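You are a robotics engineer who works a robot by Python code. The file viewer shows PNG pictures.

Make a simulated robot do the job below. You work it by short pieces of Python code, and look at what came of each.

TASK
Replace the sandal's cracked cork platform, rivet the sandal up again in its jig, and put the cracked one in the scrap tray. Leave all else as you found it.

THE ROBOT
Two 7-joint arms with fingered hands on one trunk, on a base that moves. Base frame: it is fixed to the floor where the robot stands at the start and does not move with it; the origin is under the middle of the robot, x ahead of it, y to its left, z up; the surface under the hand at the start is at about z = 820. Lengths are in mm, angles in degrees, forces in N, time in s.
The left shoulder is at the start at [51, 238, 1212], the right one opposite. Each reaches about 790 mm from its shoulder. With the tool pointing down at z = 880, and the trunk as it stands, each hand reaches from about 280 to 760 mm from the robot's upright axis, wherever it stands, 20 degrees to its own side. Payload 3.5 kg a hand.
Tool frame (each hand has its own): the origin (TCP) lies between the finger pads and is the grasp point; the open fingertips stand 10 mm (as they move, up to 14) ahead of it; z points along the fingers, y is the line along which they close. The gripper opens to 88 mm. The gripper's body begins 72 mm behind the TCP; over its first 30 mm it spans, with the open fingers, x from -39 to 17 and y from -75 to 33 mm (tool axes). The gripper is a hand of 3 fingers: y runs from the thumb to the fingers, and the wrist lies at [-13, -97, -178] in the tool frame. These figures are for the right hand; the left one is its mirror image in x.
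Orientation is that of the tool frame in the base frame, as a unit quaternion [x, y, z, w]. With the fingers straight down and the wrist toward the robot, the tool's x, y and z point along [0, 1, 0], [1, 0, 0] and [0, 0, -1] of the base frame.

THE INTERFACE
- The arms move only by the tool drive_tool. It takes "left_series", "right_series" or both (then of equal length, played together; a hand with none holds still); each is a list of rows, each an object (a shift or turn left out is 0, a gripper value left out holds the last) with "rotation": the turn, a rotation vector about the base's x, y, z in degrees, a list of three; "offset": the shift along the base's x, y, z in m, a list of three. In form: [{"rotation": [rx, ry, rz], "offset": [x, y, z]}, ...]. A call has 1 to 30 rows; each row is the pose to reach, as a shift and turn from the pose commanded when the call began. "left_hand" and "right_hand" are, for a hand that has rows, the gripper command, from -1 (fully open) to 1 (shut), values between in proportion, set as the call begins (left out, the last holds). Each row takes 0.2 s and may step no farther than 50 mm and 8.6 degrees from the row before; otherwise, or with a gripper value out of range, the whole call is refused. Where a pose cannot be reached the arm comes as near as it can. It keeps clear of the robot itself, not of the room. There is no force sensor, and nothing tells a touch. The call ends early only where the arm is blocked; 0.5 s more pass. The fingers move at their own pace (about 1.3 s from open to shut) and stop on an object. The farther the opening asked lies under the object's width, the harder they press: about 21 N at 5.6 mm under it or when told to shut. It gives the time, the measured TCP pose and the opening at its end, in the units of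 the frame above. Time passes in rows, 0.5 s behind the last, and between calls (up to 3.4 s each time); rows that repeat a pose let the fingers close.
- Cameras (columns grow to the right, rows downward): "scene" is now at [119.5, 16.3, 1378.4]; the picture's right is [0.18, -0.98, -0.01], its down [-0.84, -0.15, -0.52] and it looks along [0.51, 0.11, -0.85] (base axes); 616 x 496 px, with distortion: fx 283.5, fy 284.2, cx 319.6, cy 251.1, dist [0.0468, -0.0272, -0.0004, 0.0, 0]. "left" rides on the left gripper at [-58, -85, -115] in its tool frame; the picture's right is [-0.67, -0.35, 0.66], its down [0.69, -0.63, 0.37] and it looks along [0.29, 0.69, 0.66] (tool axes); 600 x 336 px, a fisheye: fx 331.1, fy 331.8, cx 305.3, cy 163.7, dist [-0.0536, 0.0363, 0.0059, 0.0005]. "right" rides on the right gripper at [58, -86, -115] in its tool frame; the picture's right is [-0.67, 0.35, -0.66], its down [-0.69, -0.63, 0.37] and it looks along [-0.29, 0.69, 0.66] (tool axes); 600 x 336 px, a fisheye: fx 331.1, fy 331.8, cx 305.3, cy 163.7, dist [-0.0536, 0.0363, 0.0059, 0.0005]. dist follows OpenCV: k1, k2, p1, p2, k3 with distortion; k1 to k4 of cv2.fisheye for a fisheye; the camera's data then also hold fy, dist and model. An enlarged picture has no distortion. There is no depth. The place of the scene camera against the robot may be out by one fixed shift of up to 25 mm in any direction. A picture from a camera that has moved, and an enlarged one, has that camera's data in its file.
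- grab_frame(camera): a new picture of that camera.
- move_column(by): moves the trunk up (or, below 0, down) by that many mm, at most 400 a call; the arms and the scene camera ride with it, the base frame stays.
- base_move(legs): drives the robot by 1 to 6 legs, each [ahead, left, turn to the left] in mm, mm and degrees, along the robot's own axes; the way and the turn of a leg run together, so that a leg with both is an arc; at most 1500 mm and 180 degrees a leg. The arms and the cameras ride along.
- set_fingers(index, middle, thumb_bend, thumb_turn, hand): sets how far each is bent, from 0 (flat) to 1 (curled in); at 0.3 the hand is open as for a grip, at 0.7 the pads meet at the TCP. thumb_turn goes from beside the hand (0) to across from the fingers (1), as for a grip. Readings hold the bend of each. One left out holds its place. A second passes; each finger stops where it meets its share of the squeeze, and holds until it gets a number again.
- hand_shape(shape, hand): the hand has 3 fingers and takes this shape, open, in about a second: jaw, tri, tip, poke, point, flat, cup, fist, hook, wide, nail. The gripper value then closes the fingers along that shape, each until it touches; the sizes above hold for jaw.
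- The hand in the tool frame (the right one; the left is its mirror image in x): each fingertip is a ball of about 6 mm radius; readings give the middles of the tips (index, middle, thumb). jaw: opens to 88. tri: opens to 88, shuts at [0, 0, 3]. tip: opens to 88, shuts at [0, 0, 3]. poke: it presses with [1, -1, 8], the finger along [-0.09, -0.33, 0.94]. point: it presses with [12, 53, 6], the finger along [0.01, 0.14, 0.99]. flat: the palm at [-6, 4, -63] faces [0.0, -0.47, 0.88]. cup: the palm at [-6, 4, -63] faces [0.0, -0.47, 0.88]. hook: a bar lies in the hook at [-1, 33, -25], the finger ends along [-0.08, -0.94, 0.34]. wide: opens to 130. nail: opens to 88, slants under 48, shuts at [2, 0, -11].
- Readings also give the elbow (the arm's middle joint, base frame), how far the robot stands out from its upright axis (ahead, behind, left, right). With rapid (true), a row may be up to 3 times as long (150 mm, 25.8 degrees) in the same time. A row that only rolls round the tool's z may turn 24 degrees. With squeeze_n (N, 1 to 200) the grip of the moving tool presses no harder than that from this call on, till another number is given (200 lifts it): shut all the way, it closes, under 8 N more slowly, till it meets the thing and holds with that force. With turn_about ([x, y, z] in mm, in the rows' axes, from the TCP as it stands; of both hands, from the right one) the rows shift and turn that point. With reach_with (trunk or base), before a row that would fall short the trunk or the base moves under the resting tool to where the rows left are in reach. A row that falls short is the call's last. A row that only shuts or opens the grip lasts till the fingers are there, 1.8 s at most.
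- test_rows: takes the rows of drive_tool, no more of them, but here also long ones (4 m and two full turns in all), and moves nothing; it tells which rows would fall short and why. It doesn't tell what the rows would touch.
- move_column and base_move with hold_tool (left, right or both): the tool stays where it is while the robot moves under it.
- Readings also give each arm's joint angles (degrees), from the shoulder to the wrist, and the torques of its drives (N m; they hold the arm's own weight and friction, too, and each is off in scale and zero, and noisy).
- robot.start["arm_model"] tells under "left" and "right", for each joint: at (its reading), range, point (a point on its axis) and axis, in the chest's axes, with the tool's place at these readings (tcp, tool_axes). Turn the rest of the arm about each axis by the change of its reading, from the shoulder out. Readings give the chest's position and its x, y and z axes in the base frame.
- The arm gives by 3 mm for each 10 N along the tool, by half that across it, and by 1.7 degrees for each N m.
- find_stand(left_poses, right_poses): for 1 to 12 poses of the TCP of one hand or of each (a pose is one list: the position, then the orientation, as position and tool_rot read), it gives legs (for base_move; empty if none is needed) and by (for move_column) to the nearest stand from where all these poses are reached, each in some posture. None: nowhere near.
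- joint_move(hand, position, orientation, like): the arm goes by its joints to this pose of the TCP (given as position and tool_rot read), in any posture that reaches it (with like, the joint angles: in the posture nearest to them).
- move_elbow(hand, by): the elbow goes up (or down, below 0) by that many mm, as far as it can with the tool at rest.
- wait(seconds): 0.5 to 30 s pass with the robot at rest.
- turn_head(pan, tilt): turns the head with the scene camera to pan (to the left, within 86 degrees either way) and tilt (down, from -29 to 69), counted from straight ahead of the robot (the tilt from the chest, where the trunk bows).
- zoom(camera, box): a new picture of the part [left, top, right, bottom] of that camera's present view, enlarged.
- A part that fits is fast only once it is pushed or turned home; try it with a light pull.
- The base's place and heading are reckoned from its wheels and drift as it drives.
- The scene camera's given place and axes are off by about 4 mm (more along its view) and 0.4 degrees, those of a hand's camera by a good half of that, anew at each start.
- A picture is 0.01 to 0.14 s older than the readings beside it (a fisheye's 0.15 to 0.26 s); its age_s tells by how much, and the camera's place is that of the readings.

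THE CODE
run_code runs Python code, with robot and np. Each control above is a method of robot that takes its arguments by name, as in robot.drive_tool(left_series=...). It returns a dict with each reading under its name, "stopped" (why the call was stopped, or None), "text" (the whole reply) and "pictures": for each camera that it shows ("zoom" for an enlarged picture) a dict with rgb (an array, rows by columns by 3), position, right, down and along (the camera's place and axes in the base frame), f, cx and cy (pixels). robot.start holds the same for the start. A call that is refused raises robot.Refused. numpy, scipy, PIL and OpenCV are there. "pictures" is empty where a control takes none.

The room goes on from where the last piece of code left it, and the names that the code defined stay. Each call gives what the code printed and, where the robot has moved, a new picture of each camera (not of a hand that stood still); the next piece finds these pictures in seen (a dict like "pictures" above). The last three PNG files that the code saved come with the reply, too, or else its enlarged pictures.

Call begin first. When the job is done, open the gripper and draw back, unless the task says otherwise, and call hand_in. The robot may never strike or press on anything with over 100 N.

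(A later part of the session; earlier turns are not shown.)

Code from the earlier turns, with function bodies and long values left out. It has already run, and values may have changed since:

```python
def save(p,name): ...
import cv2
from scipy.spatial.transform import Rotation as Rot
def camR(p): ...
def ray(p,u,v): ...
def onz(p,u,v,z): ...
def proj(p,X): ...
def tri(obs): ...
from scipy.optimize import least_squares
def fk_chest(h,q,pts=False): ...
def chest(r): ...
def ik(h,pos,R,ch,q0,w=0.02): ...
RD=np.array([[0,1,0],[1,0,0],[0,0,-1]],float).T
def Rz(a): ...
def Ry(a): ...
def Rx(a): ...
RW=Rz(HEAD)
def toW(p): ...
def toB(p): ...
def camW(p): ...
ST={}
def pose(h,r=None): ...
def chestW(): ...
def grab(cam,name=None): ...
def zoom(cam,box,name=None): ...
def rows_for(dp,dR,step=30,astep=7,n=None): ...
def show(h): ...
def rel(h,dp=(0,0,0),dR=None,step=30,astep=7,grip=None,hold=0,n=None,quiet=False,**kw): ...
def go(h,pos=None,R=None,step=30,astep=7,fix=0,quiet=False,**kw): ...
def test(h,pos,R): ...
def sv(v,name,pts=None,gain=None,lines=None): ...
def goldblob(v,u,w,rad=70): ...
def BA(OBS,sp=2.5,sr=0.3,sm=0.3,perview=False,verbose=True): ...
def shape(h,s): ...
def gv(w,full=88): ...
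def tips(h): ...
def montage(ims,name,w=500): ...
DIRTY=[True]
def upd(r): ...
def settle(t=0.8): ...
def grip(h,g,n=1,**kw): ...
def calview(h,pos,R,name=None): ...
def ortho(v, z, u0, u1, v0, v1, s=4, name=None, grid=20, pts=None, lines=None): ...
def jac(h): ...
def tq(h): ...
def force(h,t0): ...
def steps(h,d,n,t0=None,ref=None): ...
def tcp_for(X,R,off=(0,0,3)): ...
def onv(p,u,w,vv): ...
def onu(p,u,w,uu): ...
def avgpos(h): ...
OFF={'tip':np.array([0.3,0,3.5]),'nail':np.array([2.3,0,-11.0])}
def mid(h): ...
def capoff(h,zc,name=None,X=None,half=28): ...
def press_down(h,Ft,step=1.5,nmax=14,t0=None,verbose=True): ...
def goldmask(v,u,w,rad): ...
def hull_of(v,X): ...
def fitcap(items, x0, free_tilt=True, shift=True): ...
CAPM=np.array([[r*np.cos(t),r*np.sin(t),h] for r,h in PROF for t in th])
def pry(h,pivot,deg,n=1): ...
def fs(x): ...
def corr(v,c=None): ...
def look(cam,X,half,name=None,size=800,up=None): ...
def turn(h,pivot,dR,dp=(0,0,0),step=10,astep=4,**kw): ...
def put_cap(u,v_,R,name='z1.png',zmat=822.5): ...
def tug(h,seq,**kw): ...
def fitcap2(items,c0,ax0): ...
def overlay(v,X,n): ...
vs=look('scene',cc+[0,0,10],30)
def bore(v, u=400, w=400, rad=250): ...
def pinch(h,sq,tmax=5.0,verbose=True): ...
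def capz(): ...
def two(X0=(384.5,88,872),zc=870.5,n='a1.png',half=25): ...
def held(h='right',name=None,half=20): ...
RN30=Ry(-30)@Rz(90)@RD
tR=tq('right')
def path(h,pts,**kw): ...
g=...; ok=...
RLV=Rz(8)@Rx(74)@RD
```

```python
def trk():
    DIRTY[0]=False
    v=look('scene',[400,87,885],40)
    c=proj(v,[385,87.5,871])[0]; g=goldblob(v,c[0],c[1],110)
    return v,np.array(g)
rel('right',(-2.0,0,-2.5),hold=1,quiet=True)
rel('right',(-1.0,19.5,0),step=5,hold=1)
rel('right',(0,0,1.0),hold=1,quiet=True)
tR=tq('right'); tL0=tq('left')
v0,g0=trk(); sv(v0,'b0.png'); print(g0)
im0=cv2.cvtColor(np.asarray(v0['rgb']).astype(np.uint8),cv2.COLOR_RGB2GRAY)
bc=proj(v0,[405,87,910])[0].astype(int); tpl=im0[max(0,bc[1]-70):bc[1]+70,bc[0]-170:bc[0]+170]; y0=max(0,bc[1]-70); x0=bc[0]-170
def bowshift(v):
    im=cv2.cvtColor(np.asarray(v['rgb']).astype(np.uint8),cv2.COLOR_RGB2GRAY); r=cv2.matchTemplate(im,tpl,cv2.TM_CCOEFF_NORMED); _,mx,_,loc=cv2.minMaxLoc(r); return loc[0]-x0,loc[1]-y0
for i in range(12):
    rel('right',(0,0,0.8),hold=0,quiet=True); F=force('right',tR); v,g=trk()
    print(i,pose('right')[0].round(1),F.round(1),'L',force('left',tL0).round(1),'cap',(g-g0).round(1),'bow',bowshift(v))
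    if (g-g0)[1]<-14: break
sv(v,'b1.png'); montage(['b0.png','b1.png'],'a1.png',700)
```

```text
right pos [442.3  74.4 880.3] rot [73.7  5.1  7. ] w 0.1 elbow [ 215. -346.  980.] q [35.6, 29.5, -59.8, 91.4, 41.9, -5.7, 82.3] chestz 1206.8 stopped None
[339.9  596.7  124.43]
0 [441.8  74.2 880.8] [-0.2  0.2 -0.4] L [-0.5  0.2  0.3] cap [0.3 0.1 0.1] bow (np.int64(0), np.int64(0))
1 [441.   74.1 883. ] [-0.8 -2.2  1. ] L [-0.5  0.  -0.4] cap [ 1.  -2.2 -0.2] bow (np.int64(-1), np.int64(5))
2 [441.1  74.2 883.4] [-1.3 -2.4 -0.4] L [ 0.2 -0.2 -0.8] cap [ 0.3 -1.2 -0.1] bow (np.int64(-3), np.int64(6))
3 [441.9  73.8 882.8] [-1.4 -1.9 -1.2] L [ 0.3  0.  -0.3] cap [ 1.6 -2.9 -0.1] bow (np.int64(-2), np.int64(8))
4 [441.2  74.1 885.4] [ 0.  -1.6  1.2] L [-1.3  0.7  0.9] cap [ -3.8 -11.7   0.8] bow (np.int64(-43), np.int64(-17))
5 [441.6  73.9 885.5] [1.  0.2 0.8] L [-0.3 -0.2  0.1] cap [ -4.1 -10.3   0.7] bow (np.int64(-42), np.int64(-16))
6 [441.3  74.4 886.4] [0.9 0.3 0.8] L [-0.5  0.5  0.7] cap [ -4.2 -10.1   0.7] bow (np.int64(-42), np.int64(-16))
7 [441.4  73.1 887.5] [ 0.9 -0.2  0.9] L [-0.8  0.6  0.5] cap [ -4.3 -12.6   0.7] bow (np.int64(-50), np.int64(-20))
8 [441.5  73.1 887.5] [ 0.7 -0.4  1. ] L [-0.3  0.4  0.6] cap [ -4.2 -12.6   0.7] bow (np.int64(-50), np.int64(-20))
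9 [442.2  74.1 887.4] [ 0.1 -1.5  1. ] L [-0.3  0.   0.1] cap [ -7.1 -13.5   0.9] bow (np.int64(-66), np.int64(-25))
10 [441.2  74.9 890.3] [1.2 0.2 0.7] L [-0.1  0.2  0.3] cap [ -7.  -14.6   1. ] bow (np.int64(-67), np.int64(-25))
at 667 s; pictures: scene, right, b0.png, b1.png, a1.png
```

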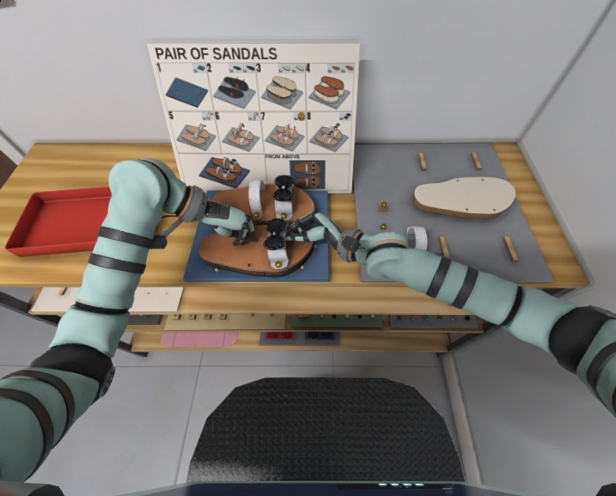

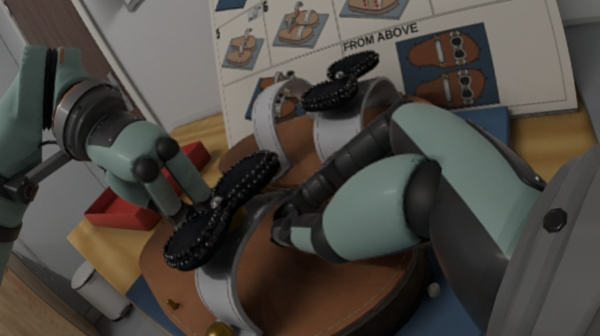

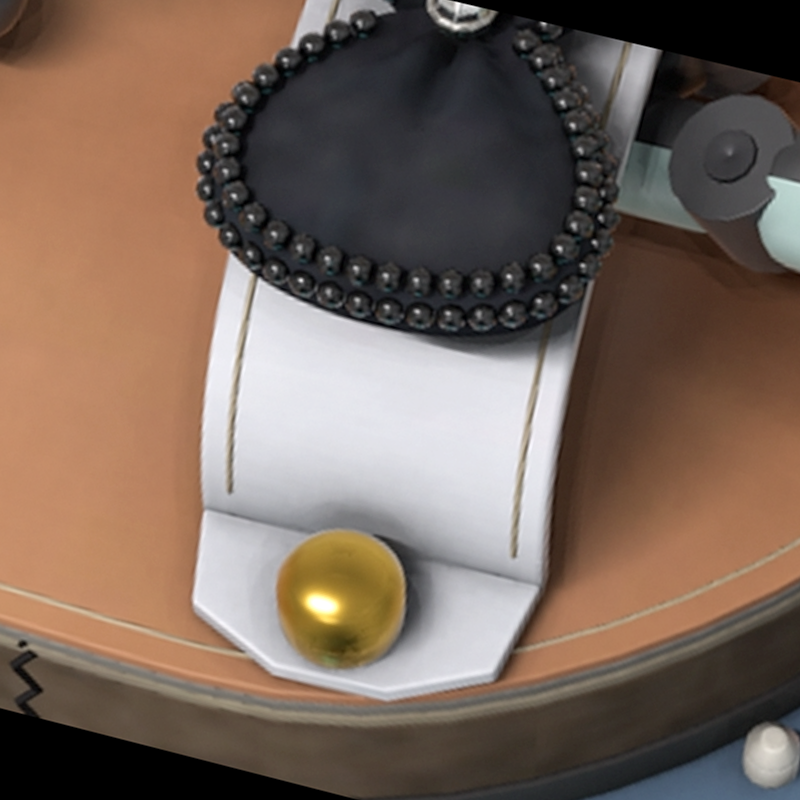

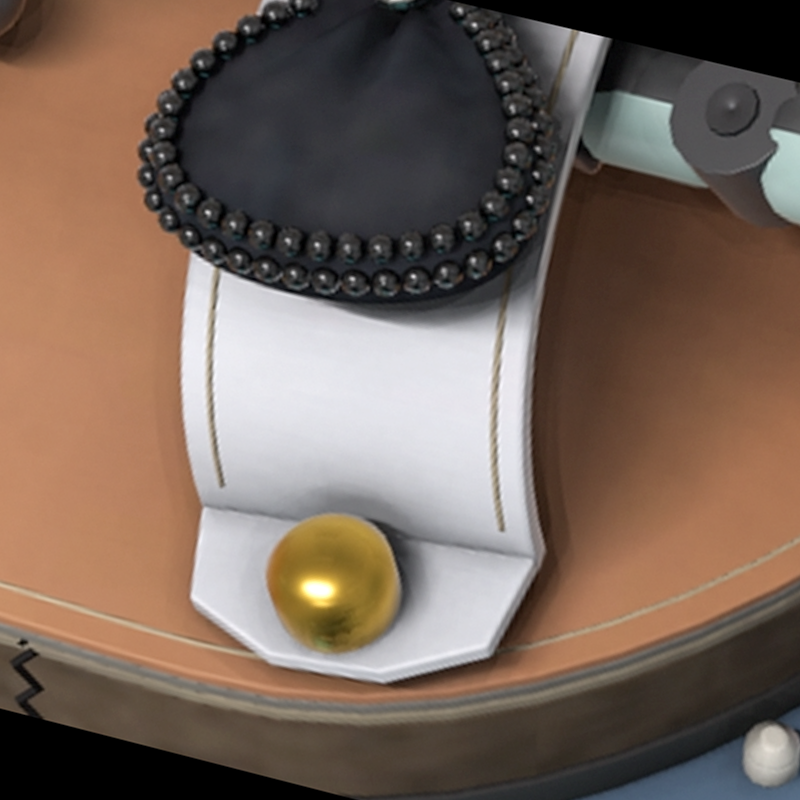

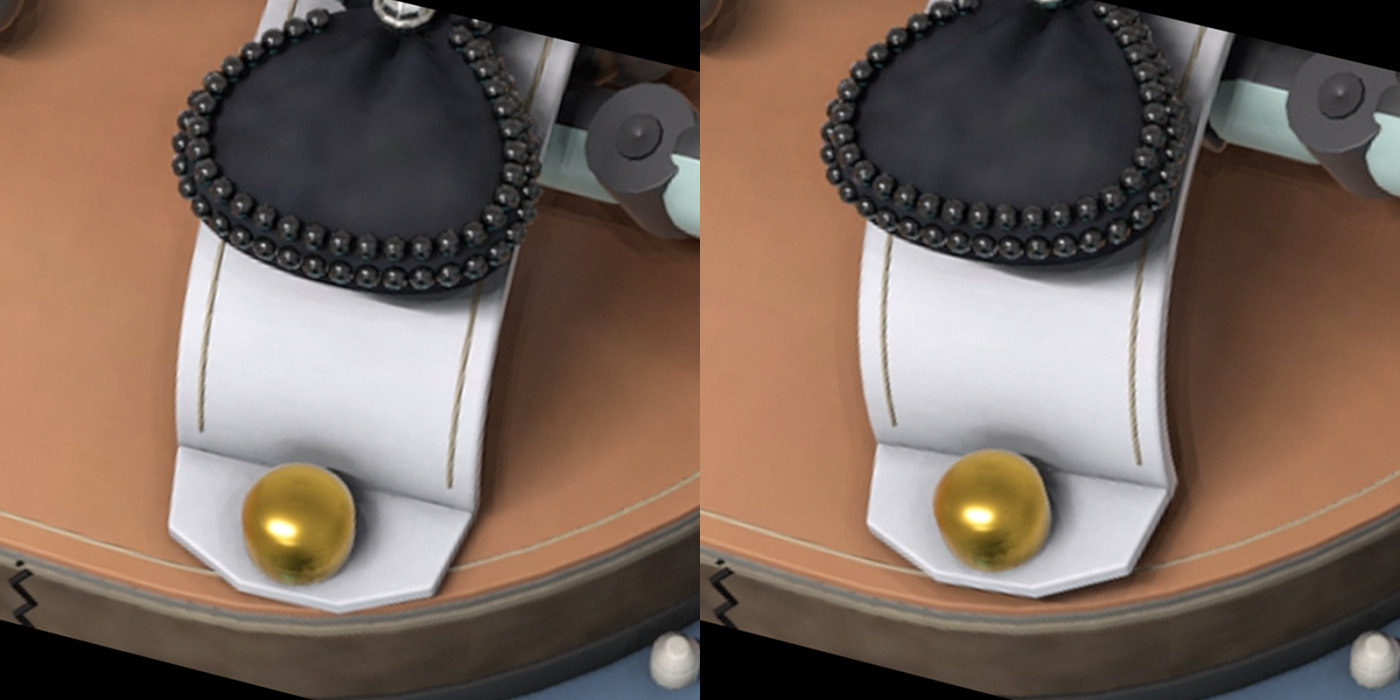

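```python
rel('left',(0,0,14),step=3,quiet=True); rel('left',(-10,15,50),step=20,quiet=True)
v,g=trk(); print(g-g0,bowshift(v))
LN30=Rx(-8)@Ry(-30)@Rz(-90)@RD
offL=OFF['nail']*[-1,1,1]
test('left',tcp_for([385,88.8,877],LN30,offL),LN30)
go('left',(385,185,935),LN30,step=20,astep=7)
shape('left','nail'); grip('left',gv(23),squeeze_n=20)
go('left',tcp_for([372,125,915],LN30,offL),LN30,step=15)
v=look('left',[385,88,880],45,'a1.png')
v2=look('right',[385,88,880],45,'a2.png')
```

```text
[ -7.6  -16.32   0.89] (np.int64(-72), np.int64(-25))
every row is in reach
left fingertips at the last pose, as now bent (base frame): [[416.0, 4.0, 869.0], [424.0, -8.0, 872.0], [406.0, -28.0, 878.0]]
left pos [384.6 183.6 933. ] rot [ 17.5 -29.7 -85.4] w 0.2 elbow [ 71. 332. 917.] q [5.5, 17.0, 6.1, 129.6, 94.9, -108.8, -39.8] chestz 1207.0 stopped None
nail 78.5 [0.34, 0.92, 0.32, 1.0] [[-1.8, 44.4, 2.7], [7.7, -4.8, -38.0], [2.8, -41.9, 2.9]]
grip 0.477 w 22.3 [0.71, 0.93, 0.5, 1.0] [[-2.1, 17.8, -10.2], [7.2, -1.8, -40.7], [-0.9, -18.7, -11.2]] [385.  183.9 932.7]
left pos [379.4 124.4 908.2] rot [ 17.2 -29.7 -85.3] w 22.3 elbow [ 58. 309. 910.] q [3.7, 13.8, -6.0, 129.4, 80.2, -98.9, -41.6] chestz 1205.5 stopped None
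at 677 s; pictures: scene, left, a1.png, a2.png
```

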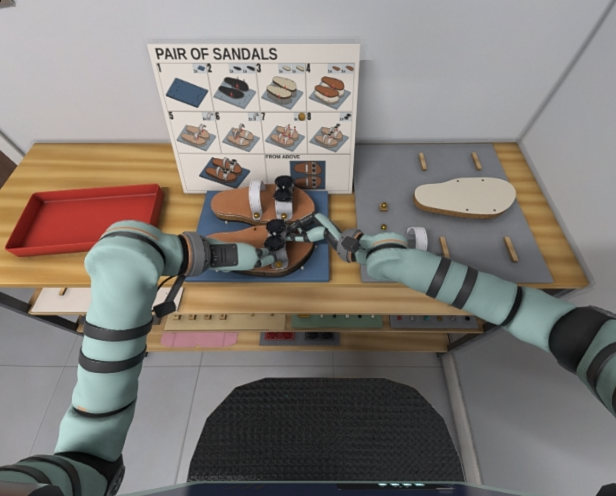

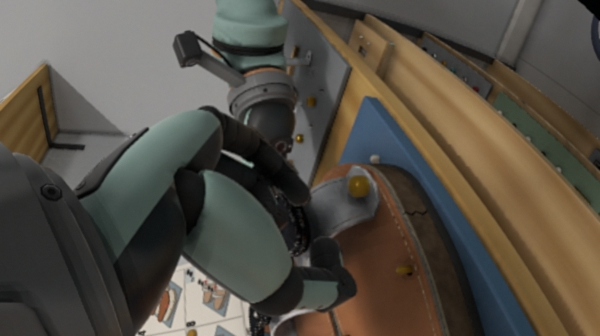

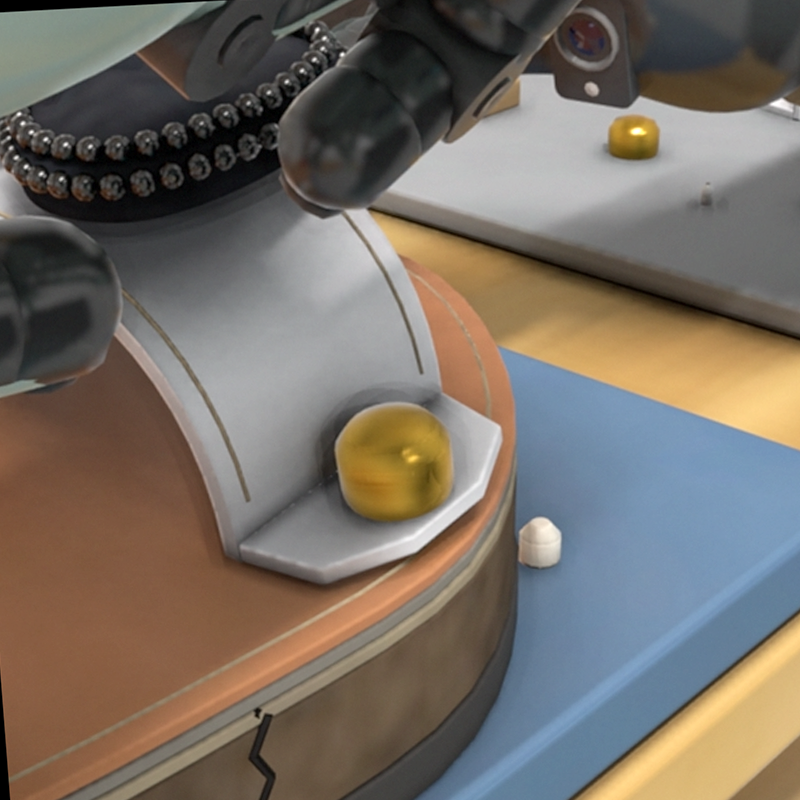

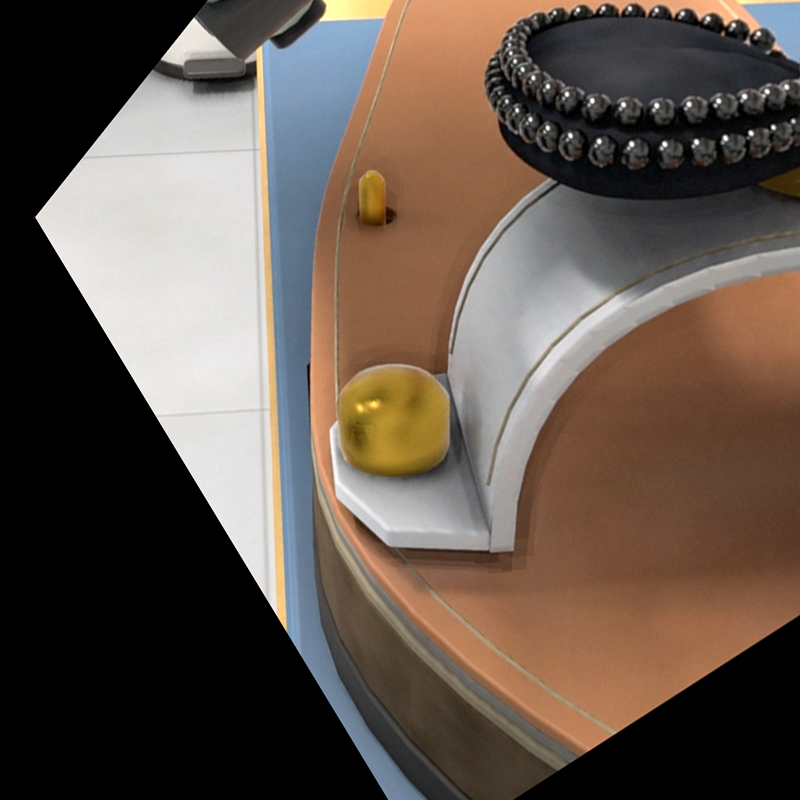

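```python
go('left',tcp_for([375,91,900],LN30,offL),LN30,step=12)
def twoL(X0=(385,88.5,874),n='a1.png',half=30):
    v=look('left',X0,half); m=mid('left')
    v3=look('right',X0,half)
    try:
        g=goldblob(v,400,400,200); g3=goldblob(v3,400,400,200)
        X,e=tri([(v,g[0],g[1]),(v3,g3[0],g3[1])]); print('tri',X,e,'cap-mid',X-m, 'dia',g[2]*np.linalg.norm(X-v['position'])/v['f'])
    except Exception as ex: X=m; print(ex)
    sv(v,'b0.png',pts=np.r_[[X,m],tips('left')[[0,2]]]); sv(v3,'b1.png',pts=np.r_[[X,m],tips('left')[[0,2]]])
    montage(['b0.png','b1.png'],n,700); return X-m,v,v3
d,v,v3=twoL(half=40)
```

```text
left pos [383.7  90.3 890.4] rot [ 17.4 -29.1 -85.5] w 22.3 elbow [ 65. 298. 908.] q [4.6, 12.1, -13.0, 126.5, 71.6, -93.5, -42.1] chestz 1206.1 stopped None
tri [384.67  90.29 874.4 ] [0.01 0.01] cap-mid [  8.46  -1.42 -24.4 ] dia 12.484422740531766
at 679 s; pictures: scene, left, b0.png, b1.png, a1.png
```

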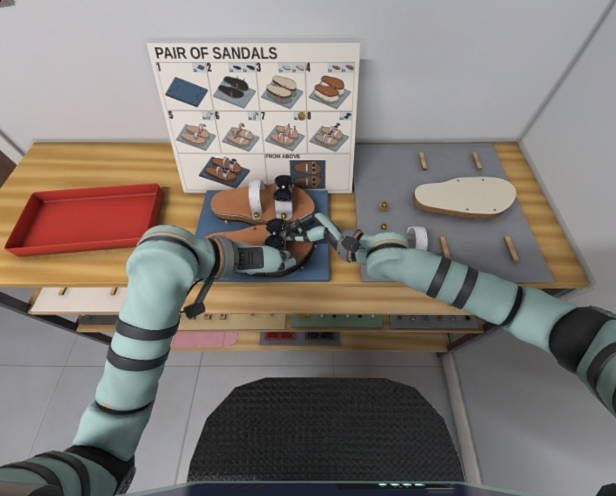

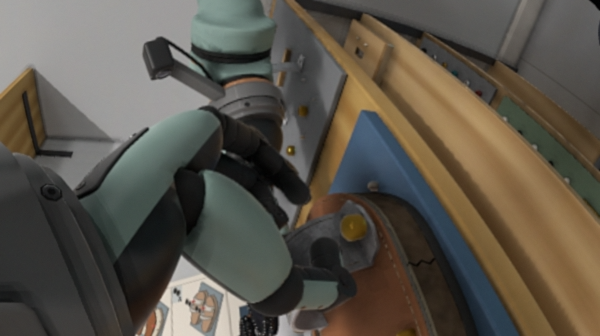

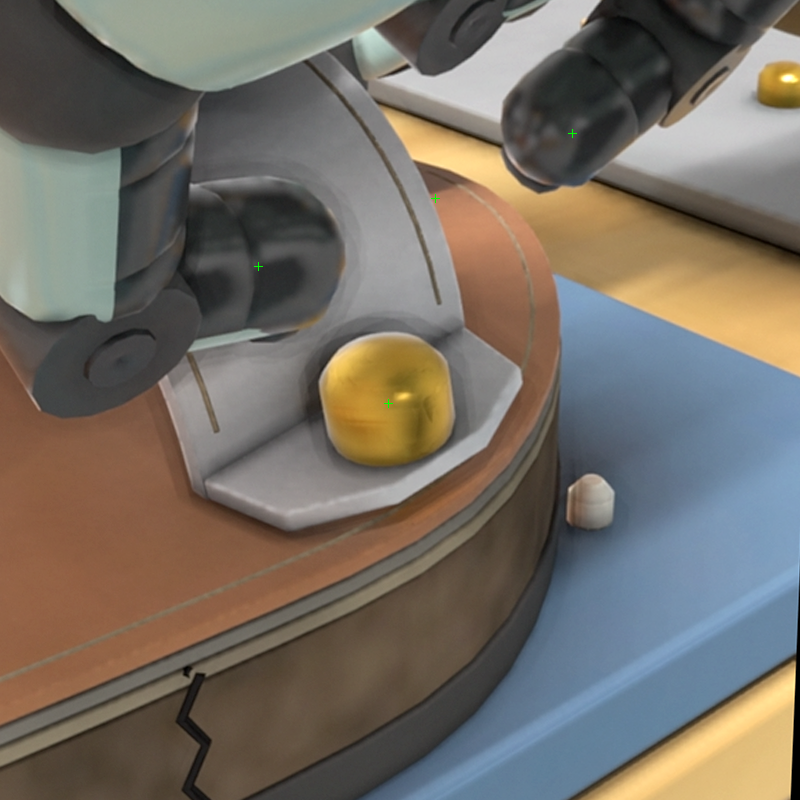

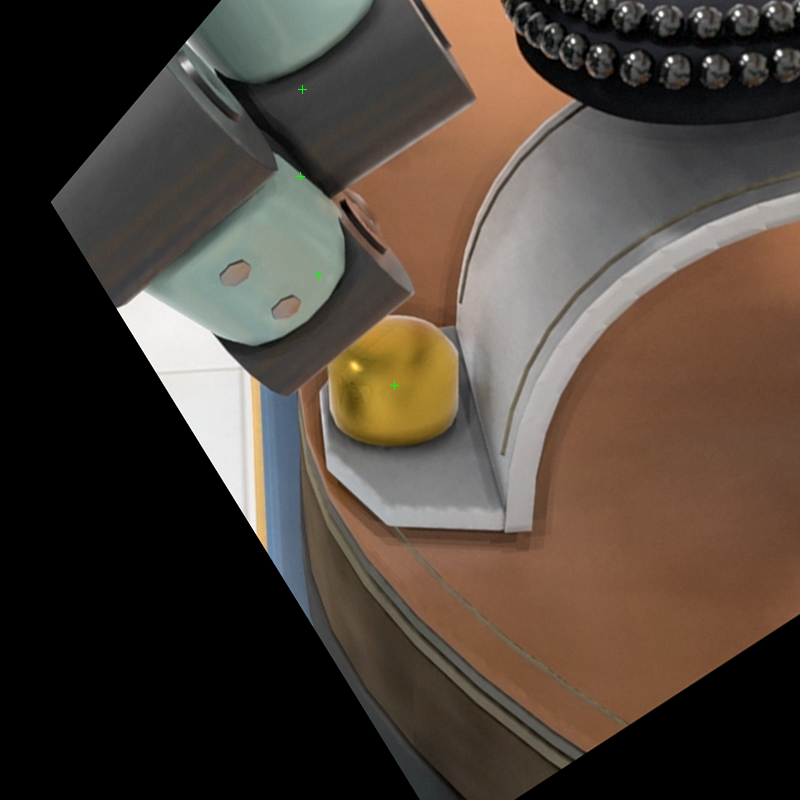

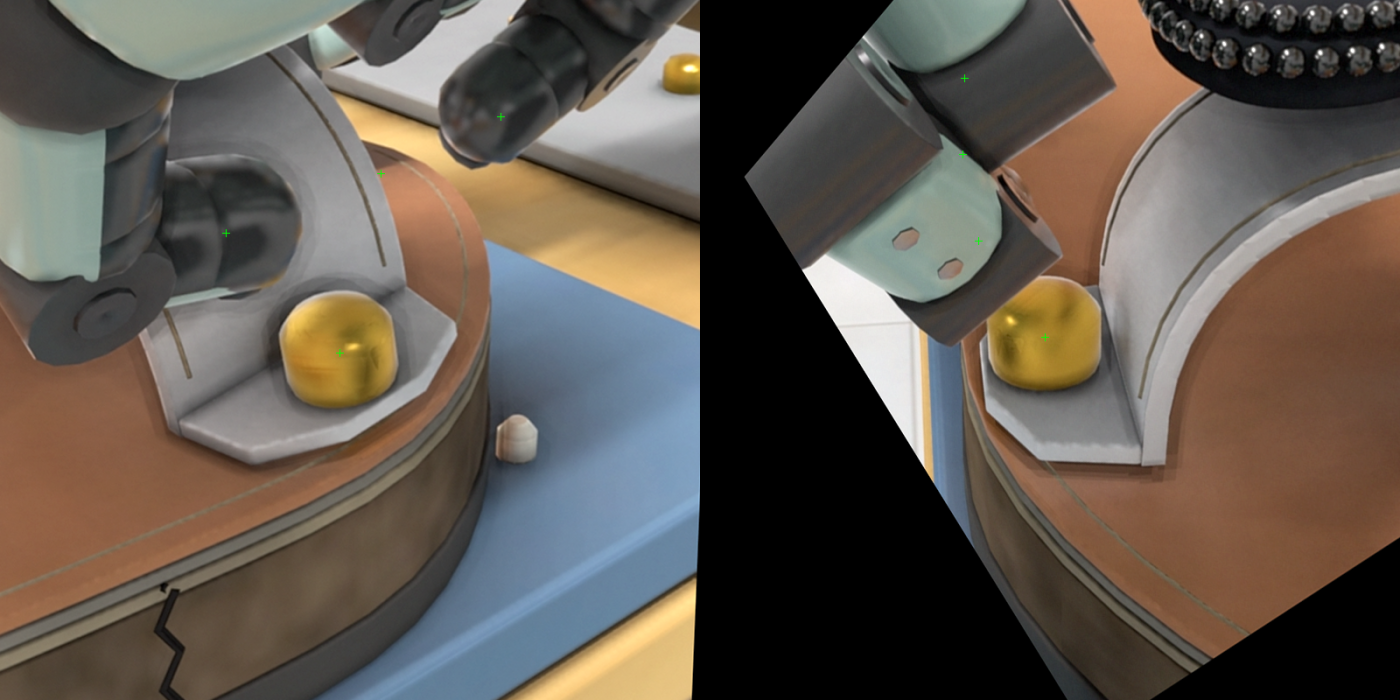

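```python
rel('left',(4.5,-0.6,-11),step=5,hold=0,quiet=True)
rel('left',(2.8,-0.3,-6),step=3,hold=1,quiet=True)
tL=tq('left')
d,v,v3=twoL(half=30); print(mid('left'))
```

```text
tri [387.98  88.25 875.57] [3.37 3.37] cap-mid [ 6.11 -1.35 -7.94] dia 12.657838676252965
[381.88  89.61 883.52]
at 682 s; pictures: scene, left, b0.png, b1.png, a1.png
```

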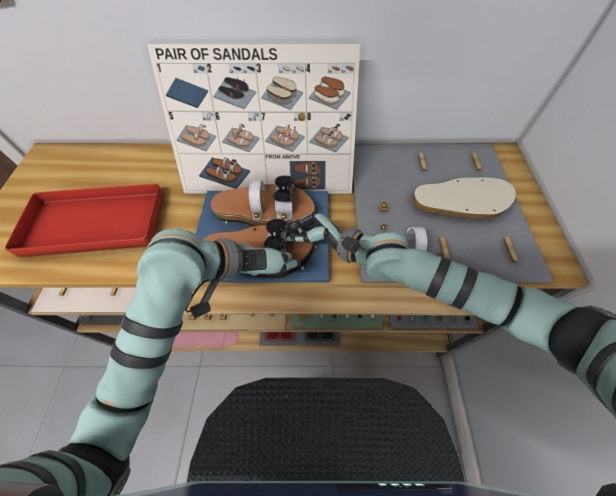

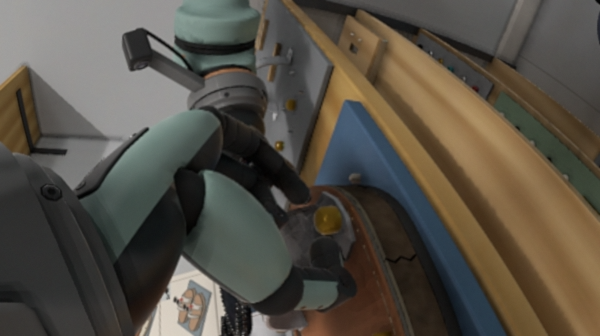

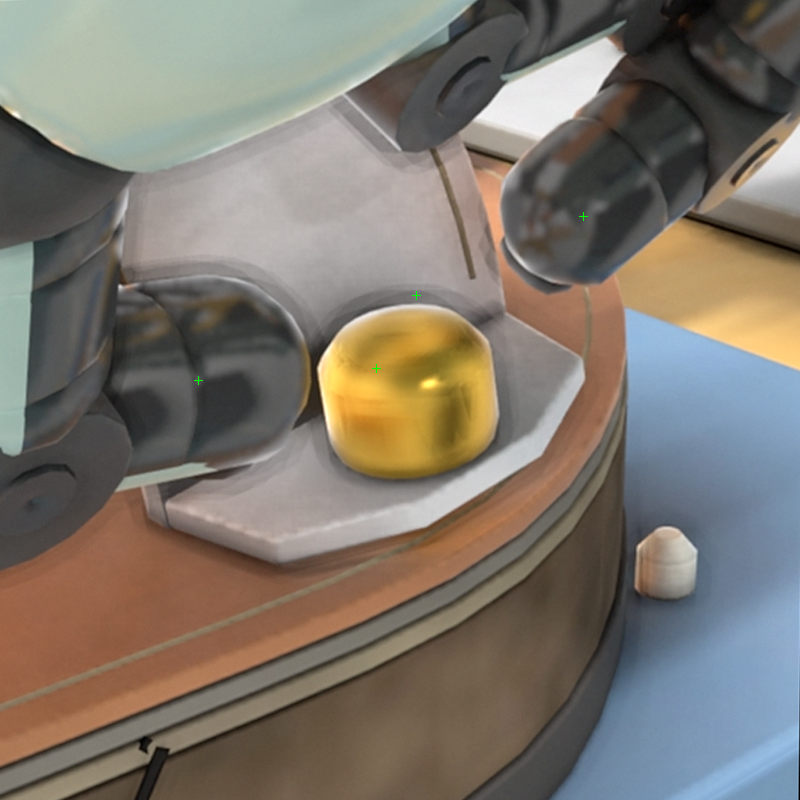

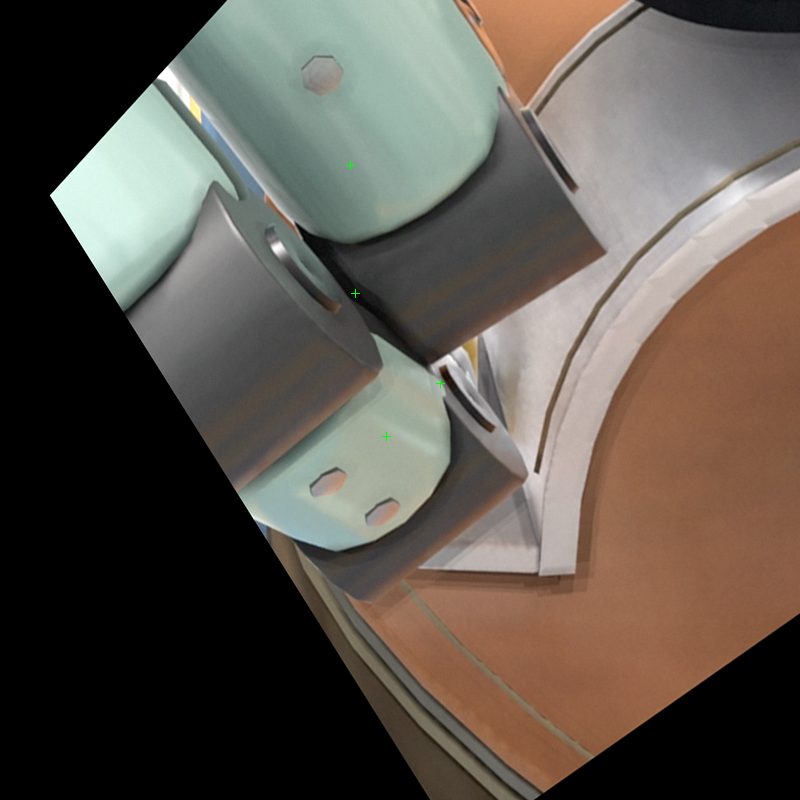

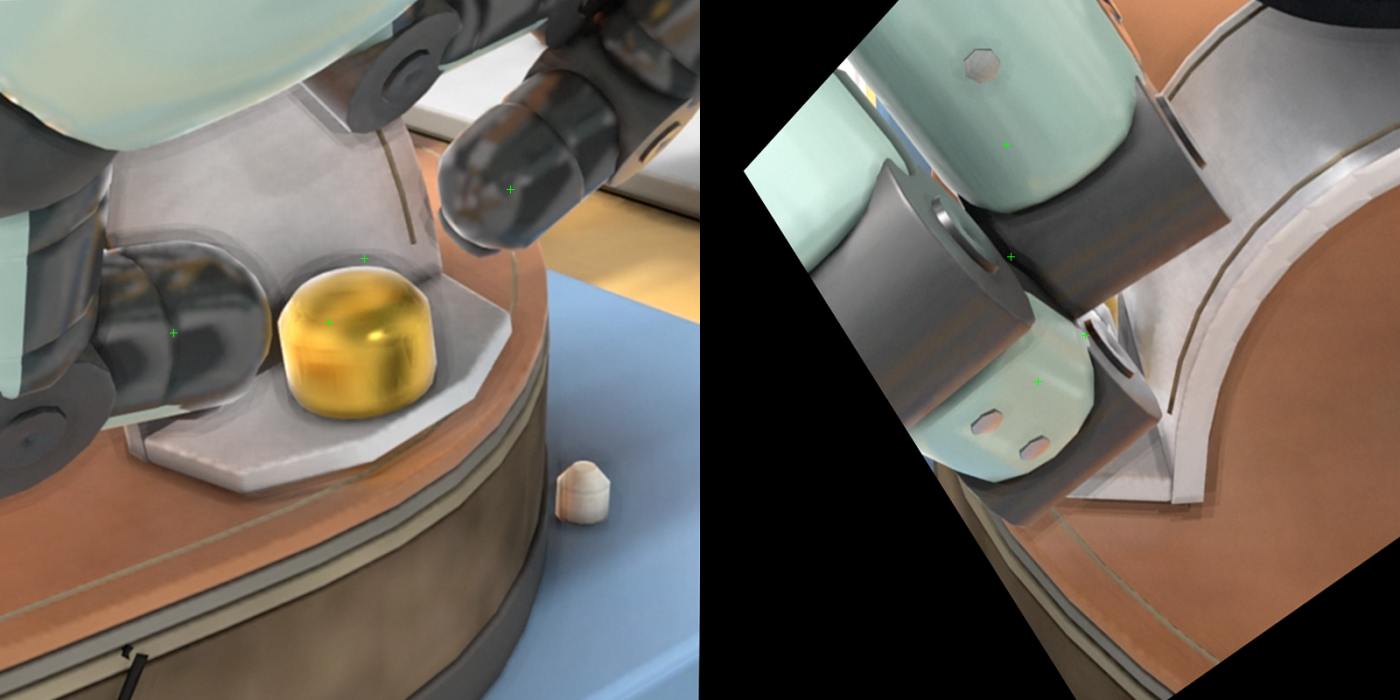

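```python
def capfix(v,ax=(0,0,1),X0=None,rad=220,u=400,w=400):
    # centre of the cap from its outline, axis known
    c=goldmask(v,u,w,rad); g=goldblob(v,u,w,rad); o,d=ray(v,g[0],g[1]); X0=o+d*(12.4*v['f']/g[2])
    ax=np.array(ax,float); ax/=np.linalg.norm(ax); R0=Rot.align_vectors([ax],[[0,0,1]])[0].as_matrix()
    M=(CAPM-[0,0,4.3])@R0.T
    B=np.array([v['right'],v['down'],v['along']]).T
    def f(x):
        X=X0+B@x; h=hull_of(v,M+X); sc=np.linalg.norm(X-v['position'])/v['f']
        return np.array([cv2.pointPolygonTest(h,(float(p[0]),float(p[1])),True)*sc for p in c[::max(1,len(c)//90)]])
    s=least_squares(f,np.zeros(3),x_scale=[1,1,8],loss='soft_l1',f_scale=0.15,jac=lambda x:np.array([(f(x+e)-f(x-e))/(2*e.sum()) for e in np.diag([.05,.05,.5])]).T)
    return X0+B@s.x,np.median(np.abs(s.fun))
g=goldblob(v,400,400,200); m=mid('left')
print(onz(v,g[0],g[1],874.4),onz(v,g[0],g[1],874.4)-m)
X,e=capfix(v,(0,0.17,1)); print(X,e,X-m)
```

```text
[384.19  88.2  874.4 ] [ 2.32 -1.4  -9.12]
[388.85  84.43 872.5 ] 0.12593757789221494 [  6.98  -5.18 -11.02]
at 682 s; pictures: none, as the robot has not moved
```

```python
rel('left',(1.6,-0.4,-5.0),step=2.5,hold=1,quiet=True); print(force('left',tL))
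d,v,v3=twoL(half=30); m=mid('left'); print(m)
g=goldblob(v,400,400,200); X=onz(v,g[0],g[1],874.4); print(X,X-m,g)
vs,g_=trk(); sv(vs,'a2.png'); print(bowshift(vs))
```

```text
[ 0.95 -0.75  0.28]
float division by zero
[384.07  90.02 877.92]
[382.34  91.2  874.4 ] [-1.73  1.19 -3.52] (396.41650527221856, 413.57550954532877, np.float64(166.1670026423018))
Traceback (most recent call last):
  File "code132", line 4, in <module>
    vs,g_=trk(); sv(vs,'a2.png'); print(bowshift(vs))
          ~~~^^
  File "code127", line 4, in trk
    c=proj(v,[385,87.5,871])[0]; g=goldblob(v,c[0],c[1],110)
                                   ~~~~~~~~^^^^^^^^^^^^^^^^^
  File "code14", line 8, in goldblob
    c=max(cs,key=cv2.contourArea); h=cv2.convexHull(c); M=cv2.moments(h)
ValueError: max() iterable argument is empty
at 684 s; pictures: scene, left, b0.png, b1.png, a1.png
```

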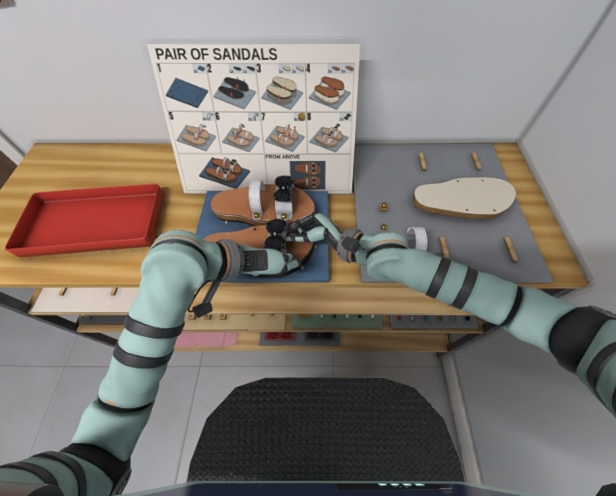

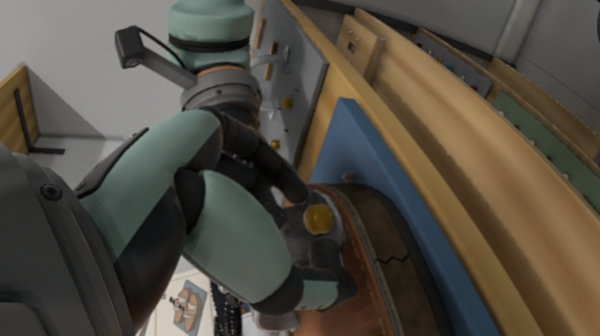

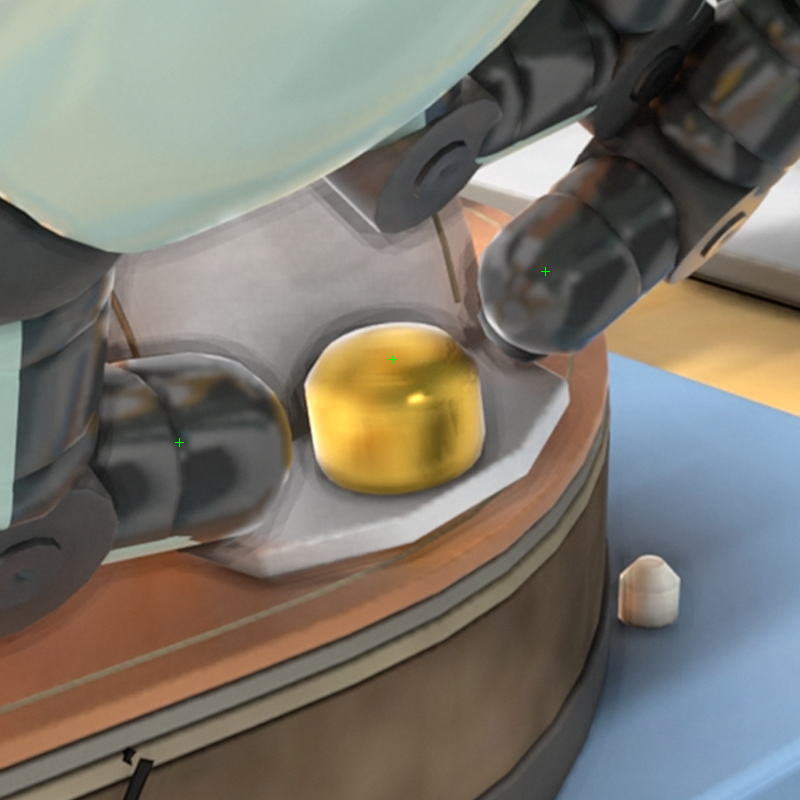

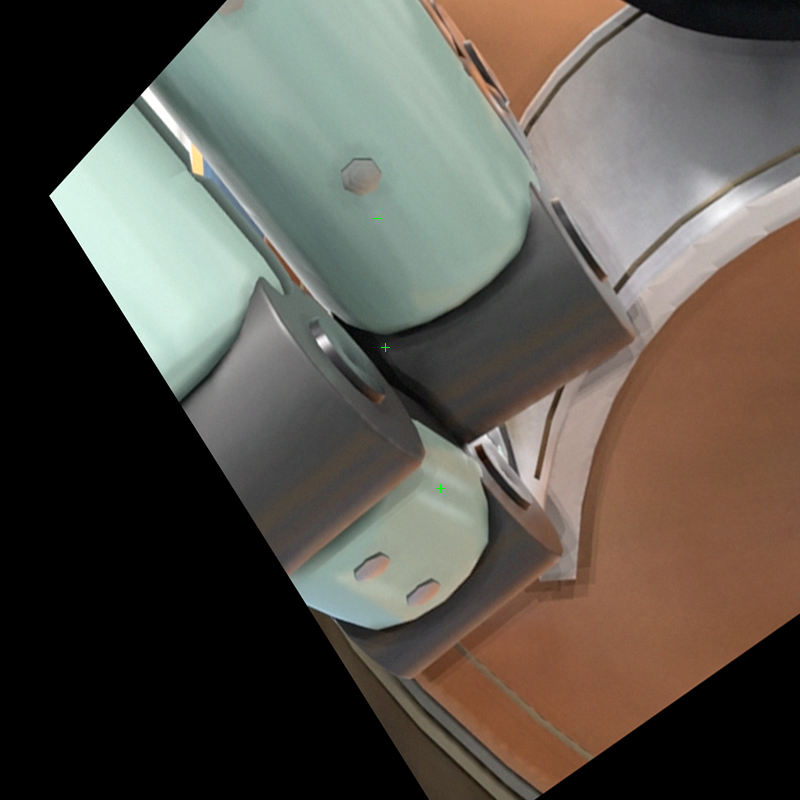

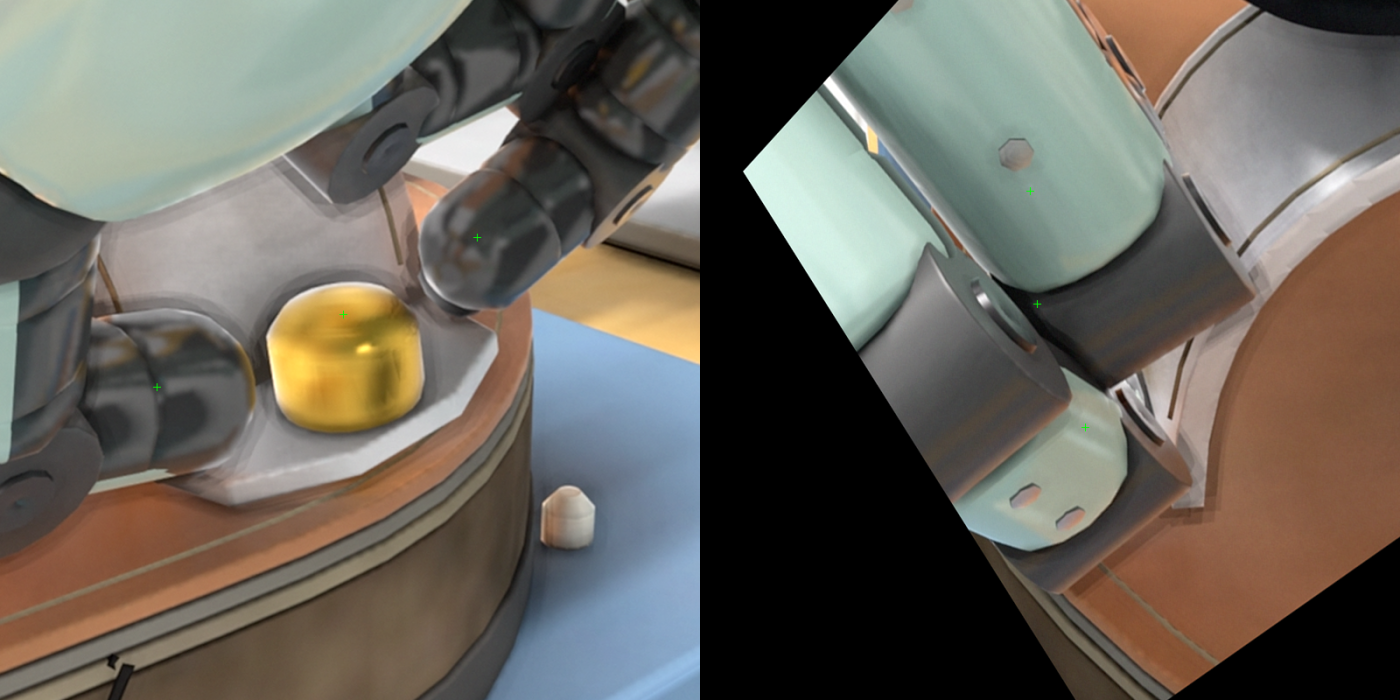

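```python
rel('left',(-0.3,0.0,-0.7),hold=0,quiet=True)
w=pinch('left',2.5,tmax=3.3)
look('left',mid('left')-[0,0,2],20,'b0.png')
rel('left',(0,1.2,9),step=4.5,quiet=True,squeeze_n=1.5)
ok,g,vb=held('left',name='b1.png')
montage(['b0.png','b1.png'],'a1.png',700)
if ok and abs(g[1]-400)<110:
    LN0=Ry(-22)@Rz(-90)@RD
    path('left',[pose('left')[0]+P for P in [(0,15,3),(2,35,3),(15,50,0)]])
    go('left',tcp_for([425,160,875.5],LN0,offL),LN0,step=18,astep=5)
    ok,g,vb=held('left',name='a2.png')
    if ok:
        t=press_down('left',1.4,step=1.3,nmax=6)
        rel('left',(0,0,0.8),hold=0,quiet=True)
        grip('left',gv(20),squeeze_n=4)
        m=mid('left'); v=look('left',m-[0,0,3],25,'a3.png')
```

```text
pinch [9.1, 7.8, 7.8] [[-3.6, 8.9, -10.2], [7.3, -2.9, -44.4], [-1.9, -12.3, -11.8]]
held? gap 21.1 w 7.4 blob [412. 461. 251.] dia 12.5
left pos [430.4 160.1 865.5] rot [ 17.1 -17.1 -89.1] w 0.0 elbow [123. 358. 941.] q [15.2, 24.9, -11.0, 112.2, 83.7, -96.5, -39.6] chestz 1206.8 stopped None
at 690 s; pictures: scene, left, b1.png, a1.png, a2.png
```

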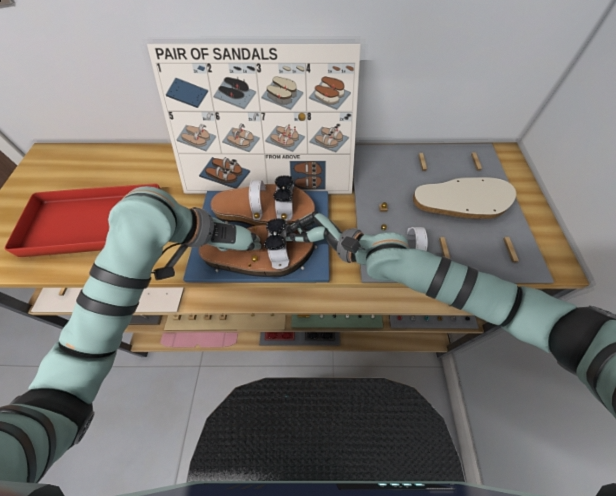

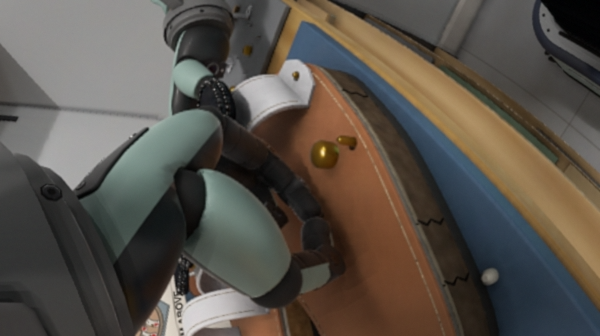

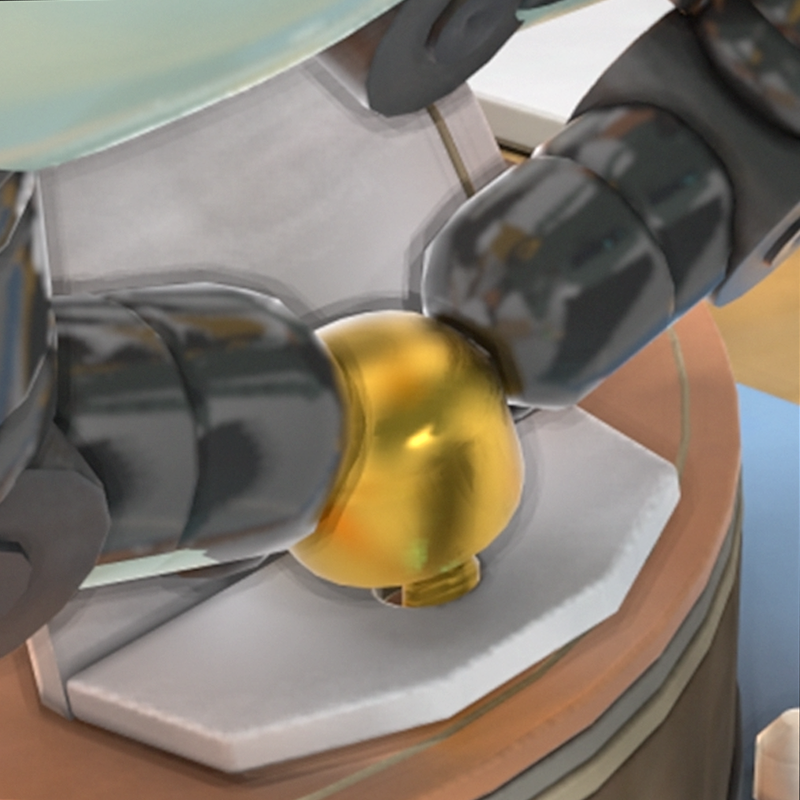

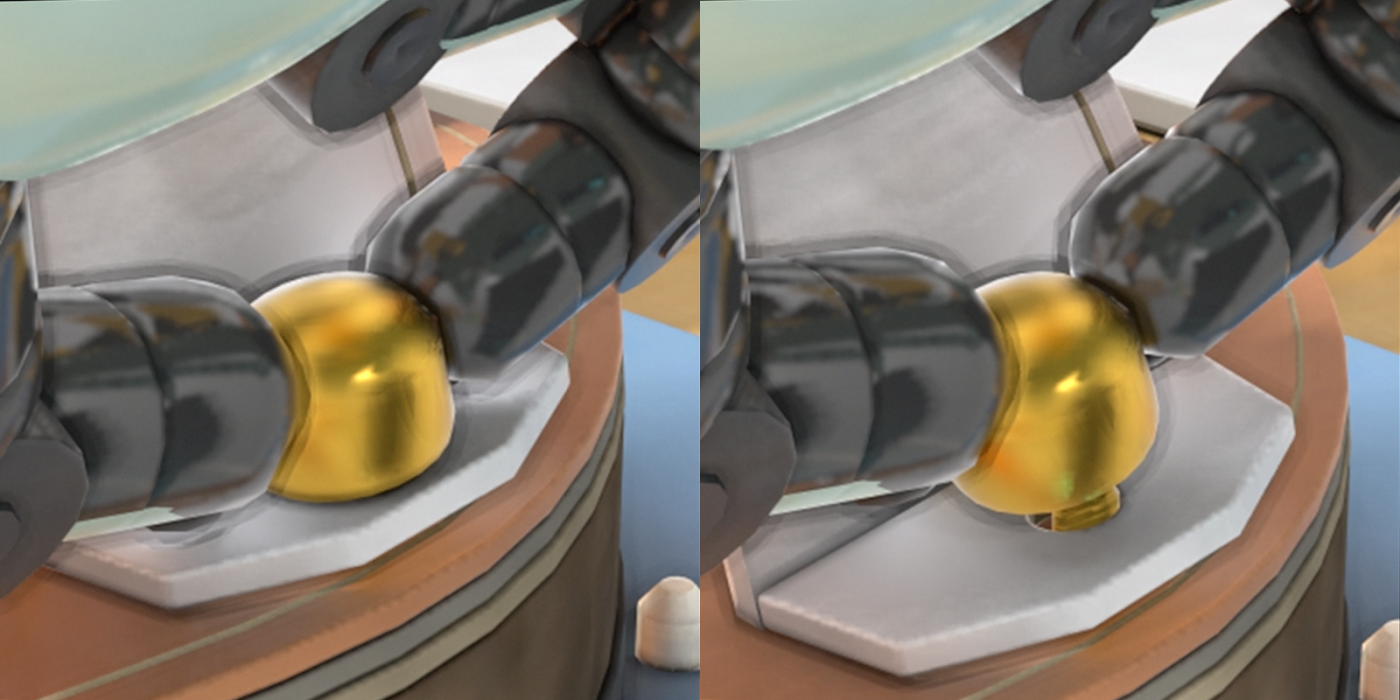

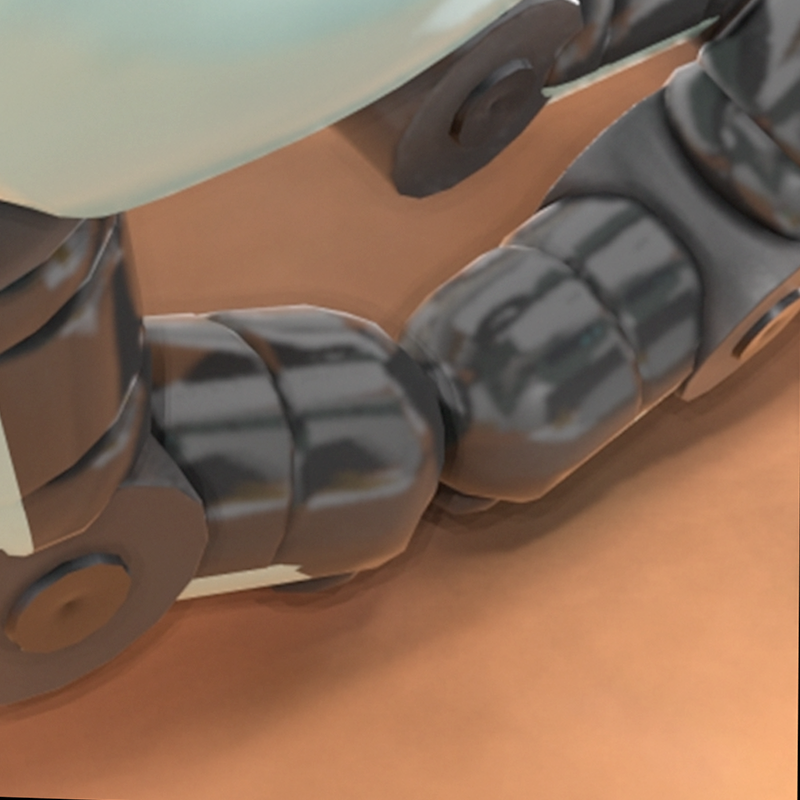

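```python
rel('left',(0,5,25),step=10,quiet=True)
v=look('left',[399,146,868],25,'a1.png')
v2=look('scene',[399,146,868],35,'a2.png')
v3=look('right',[399,146,868],35,'a3.png')
```

```text
at 692 s; pictures: scene, left, a1.png, a2.png, a3.png
```

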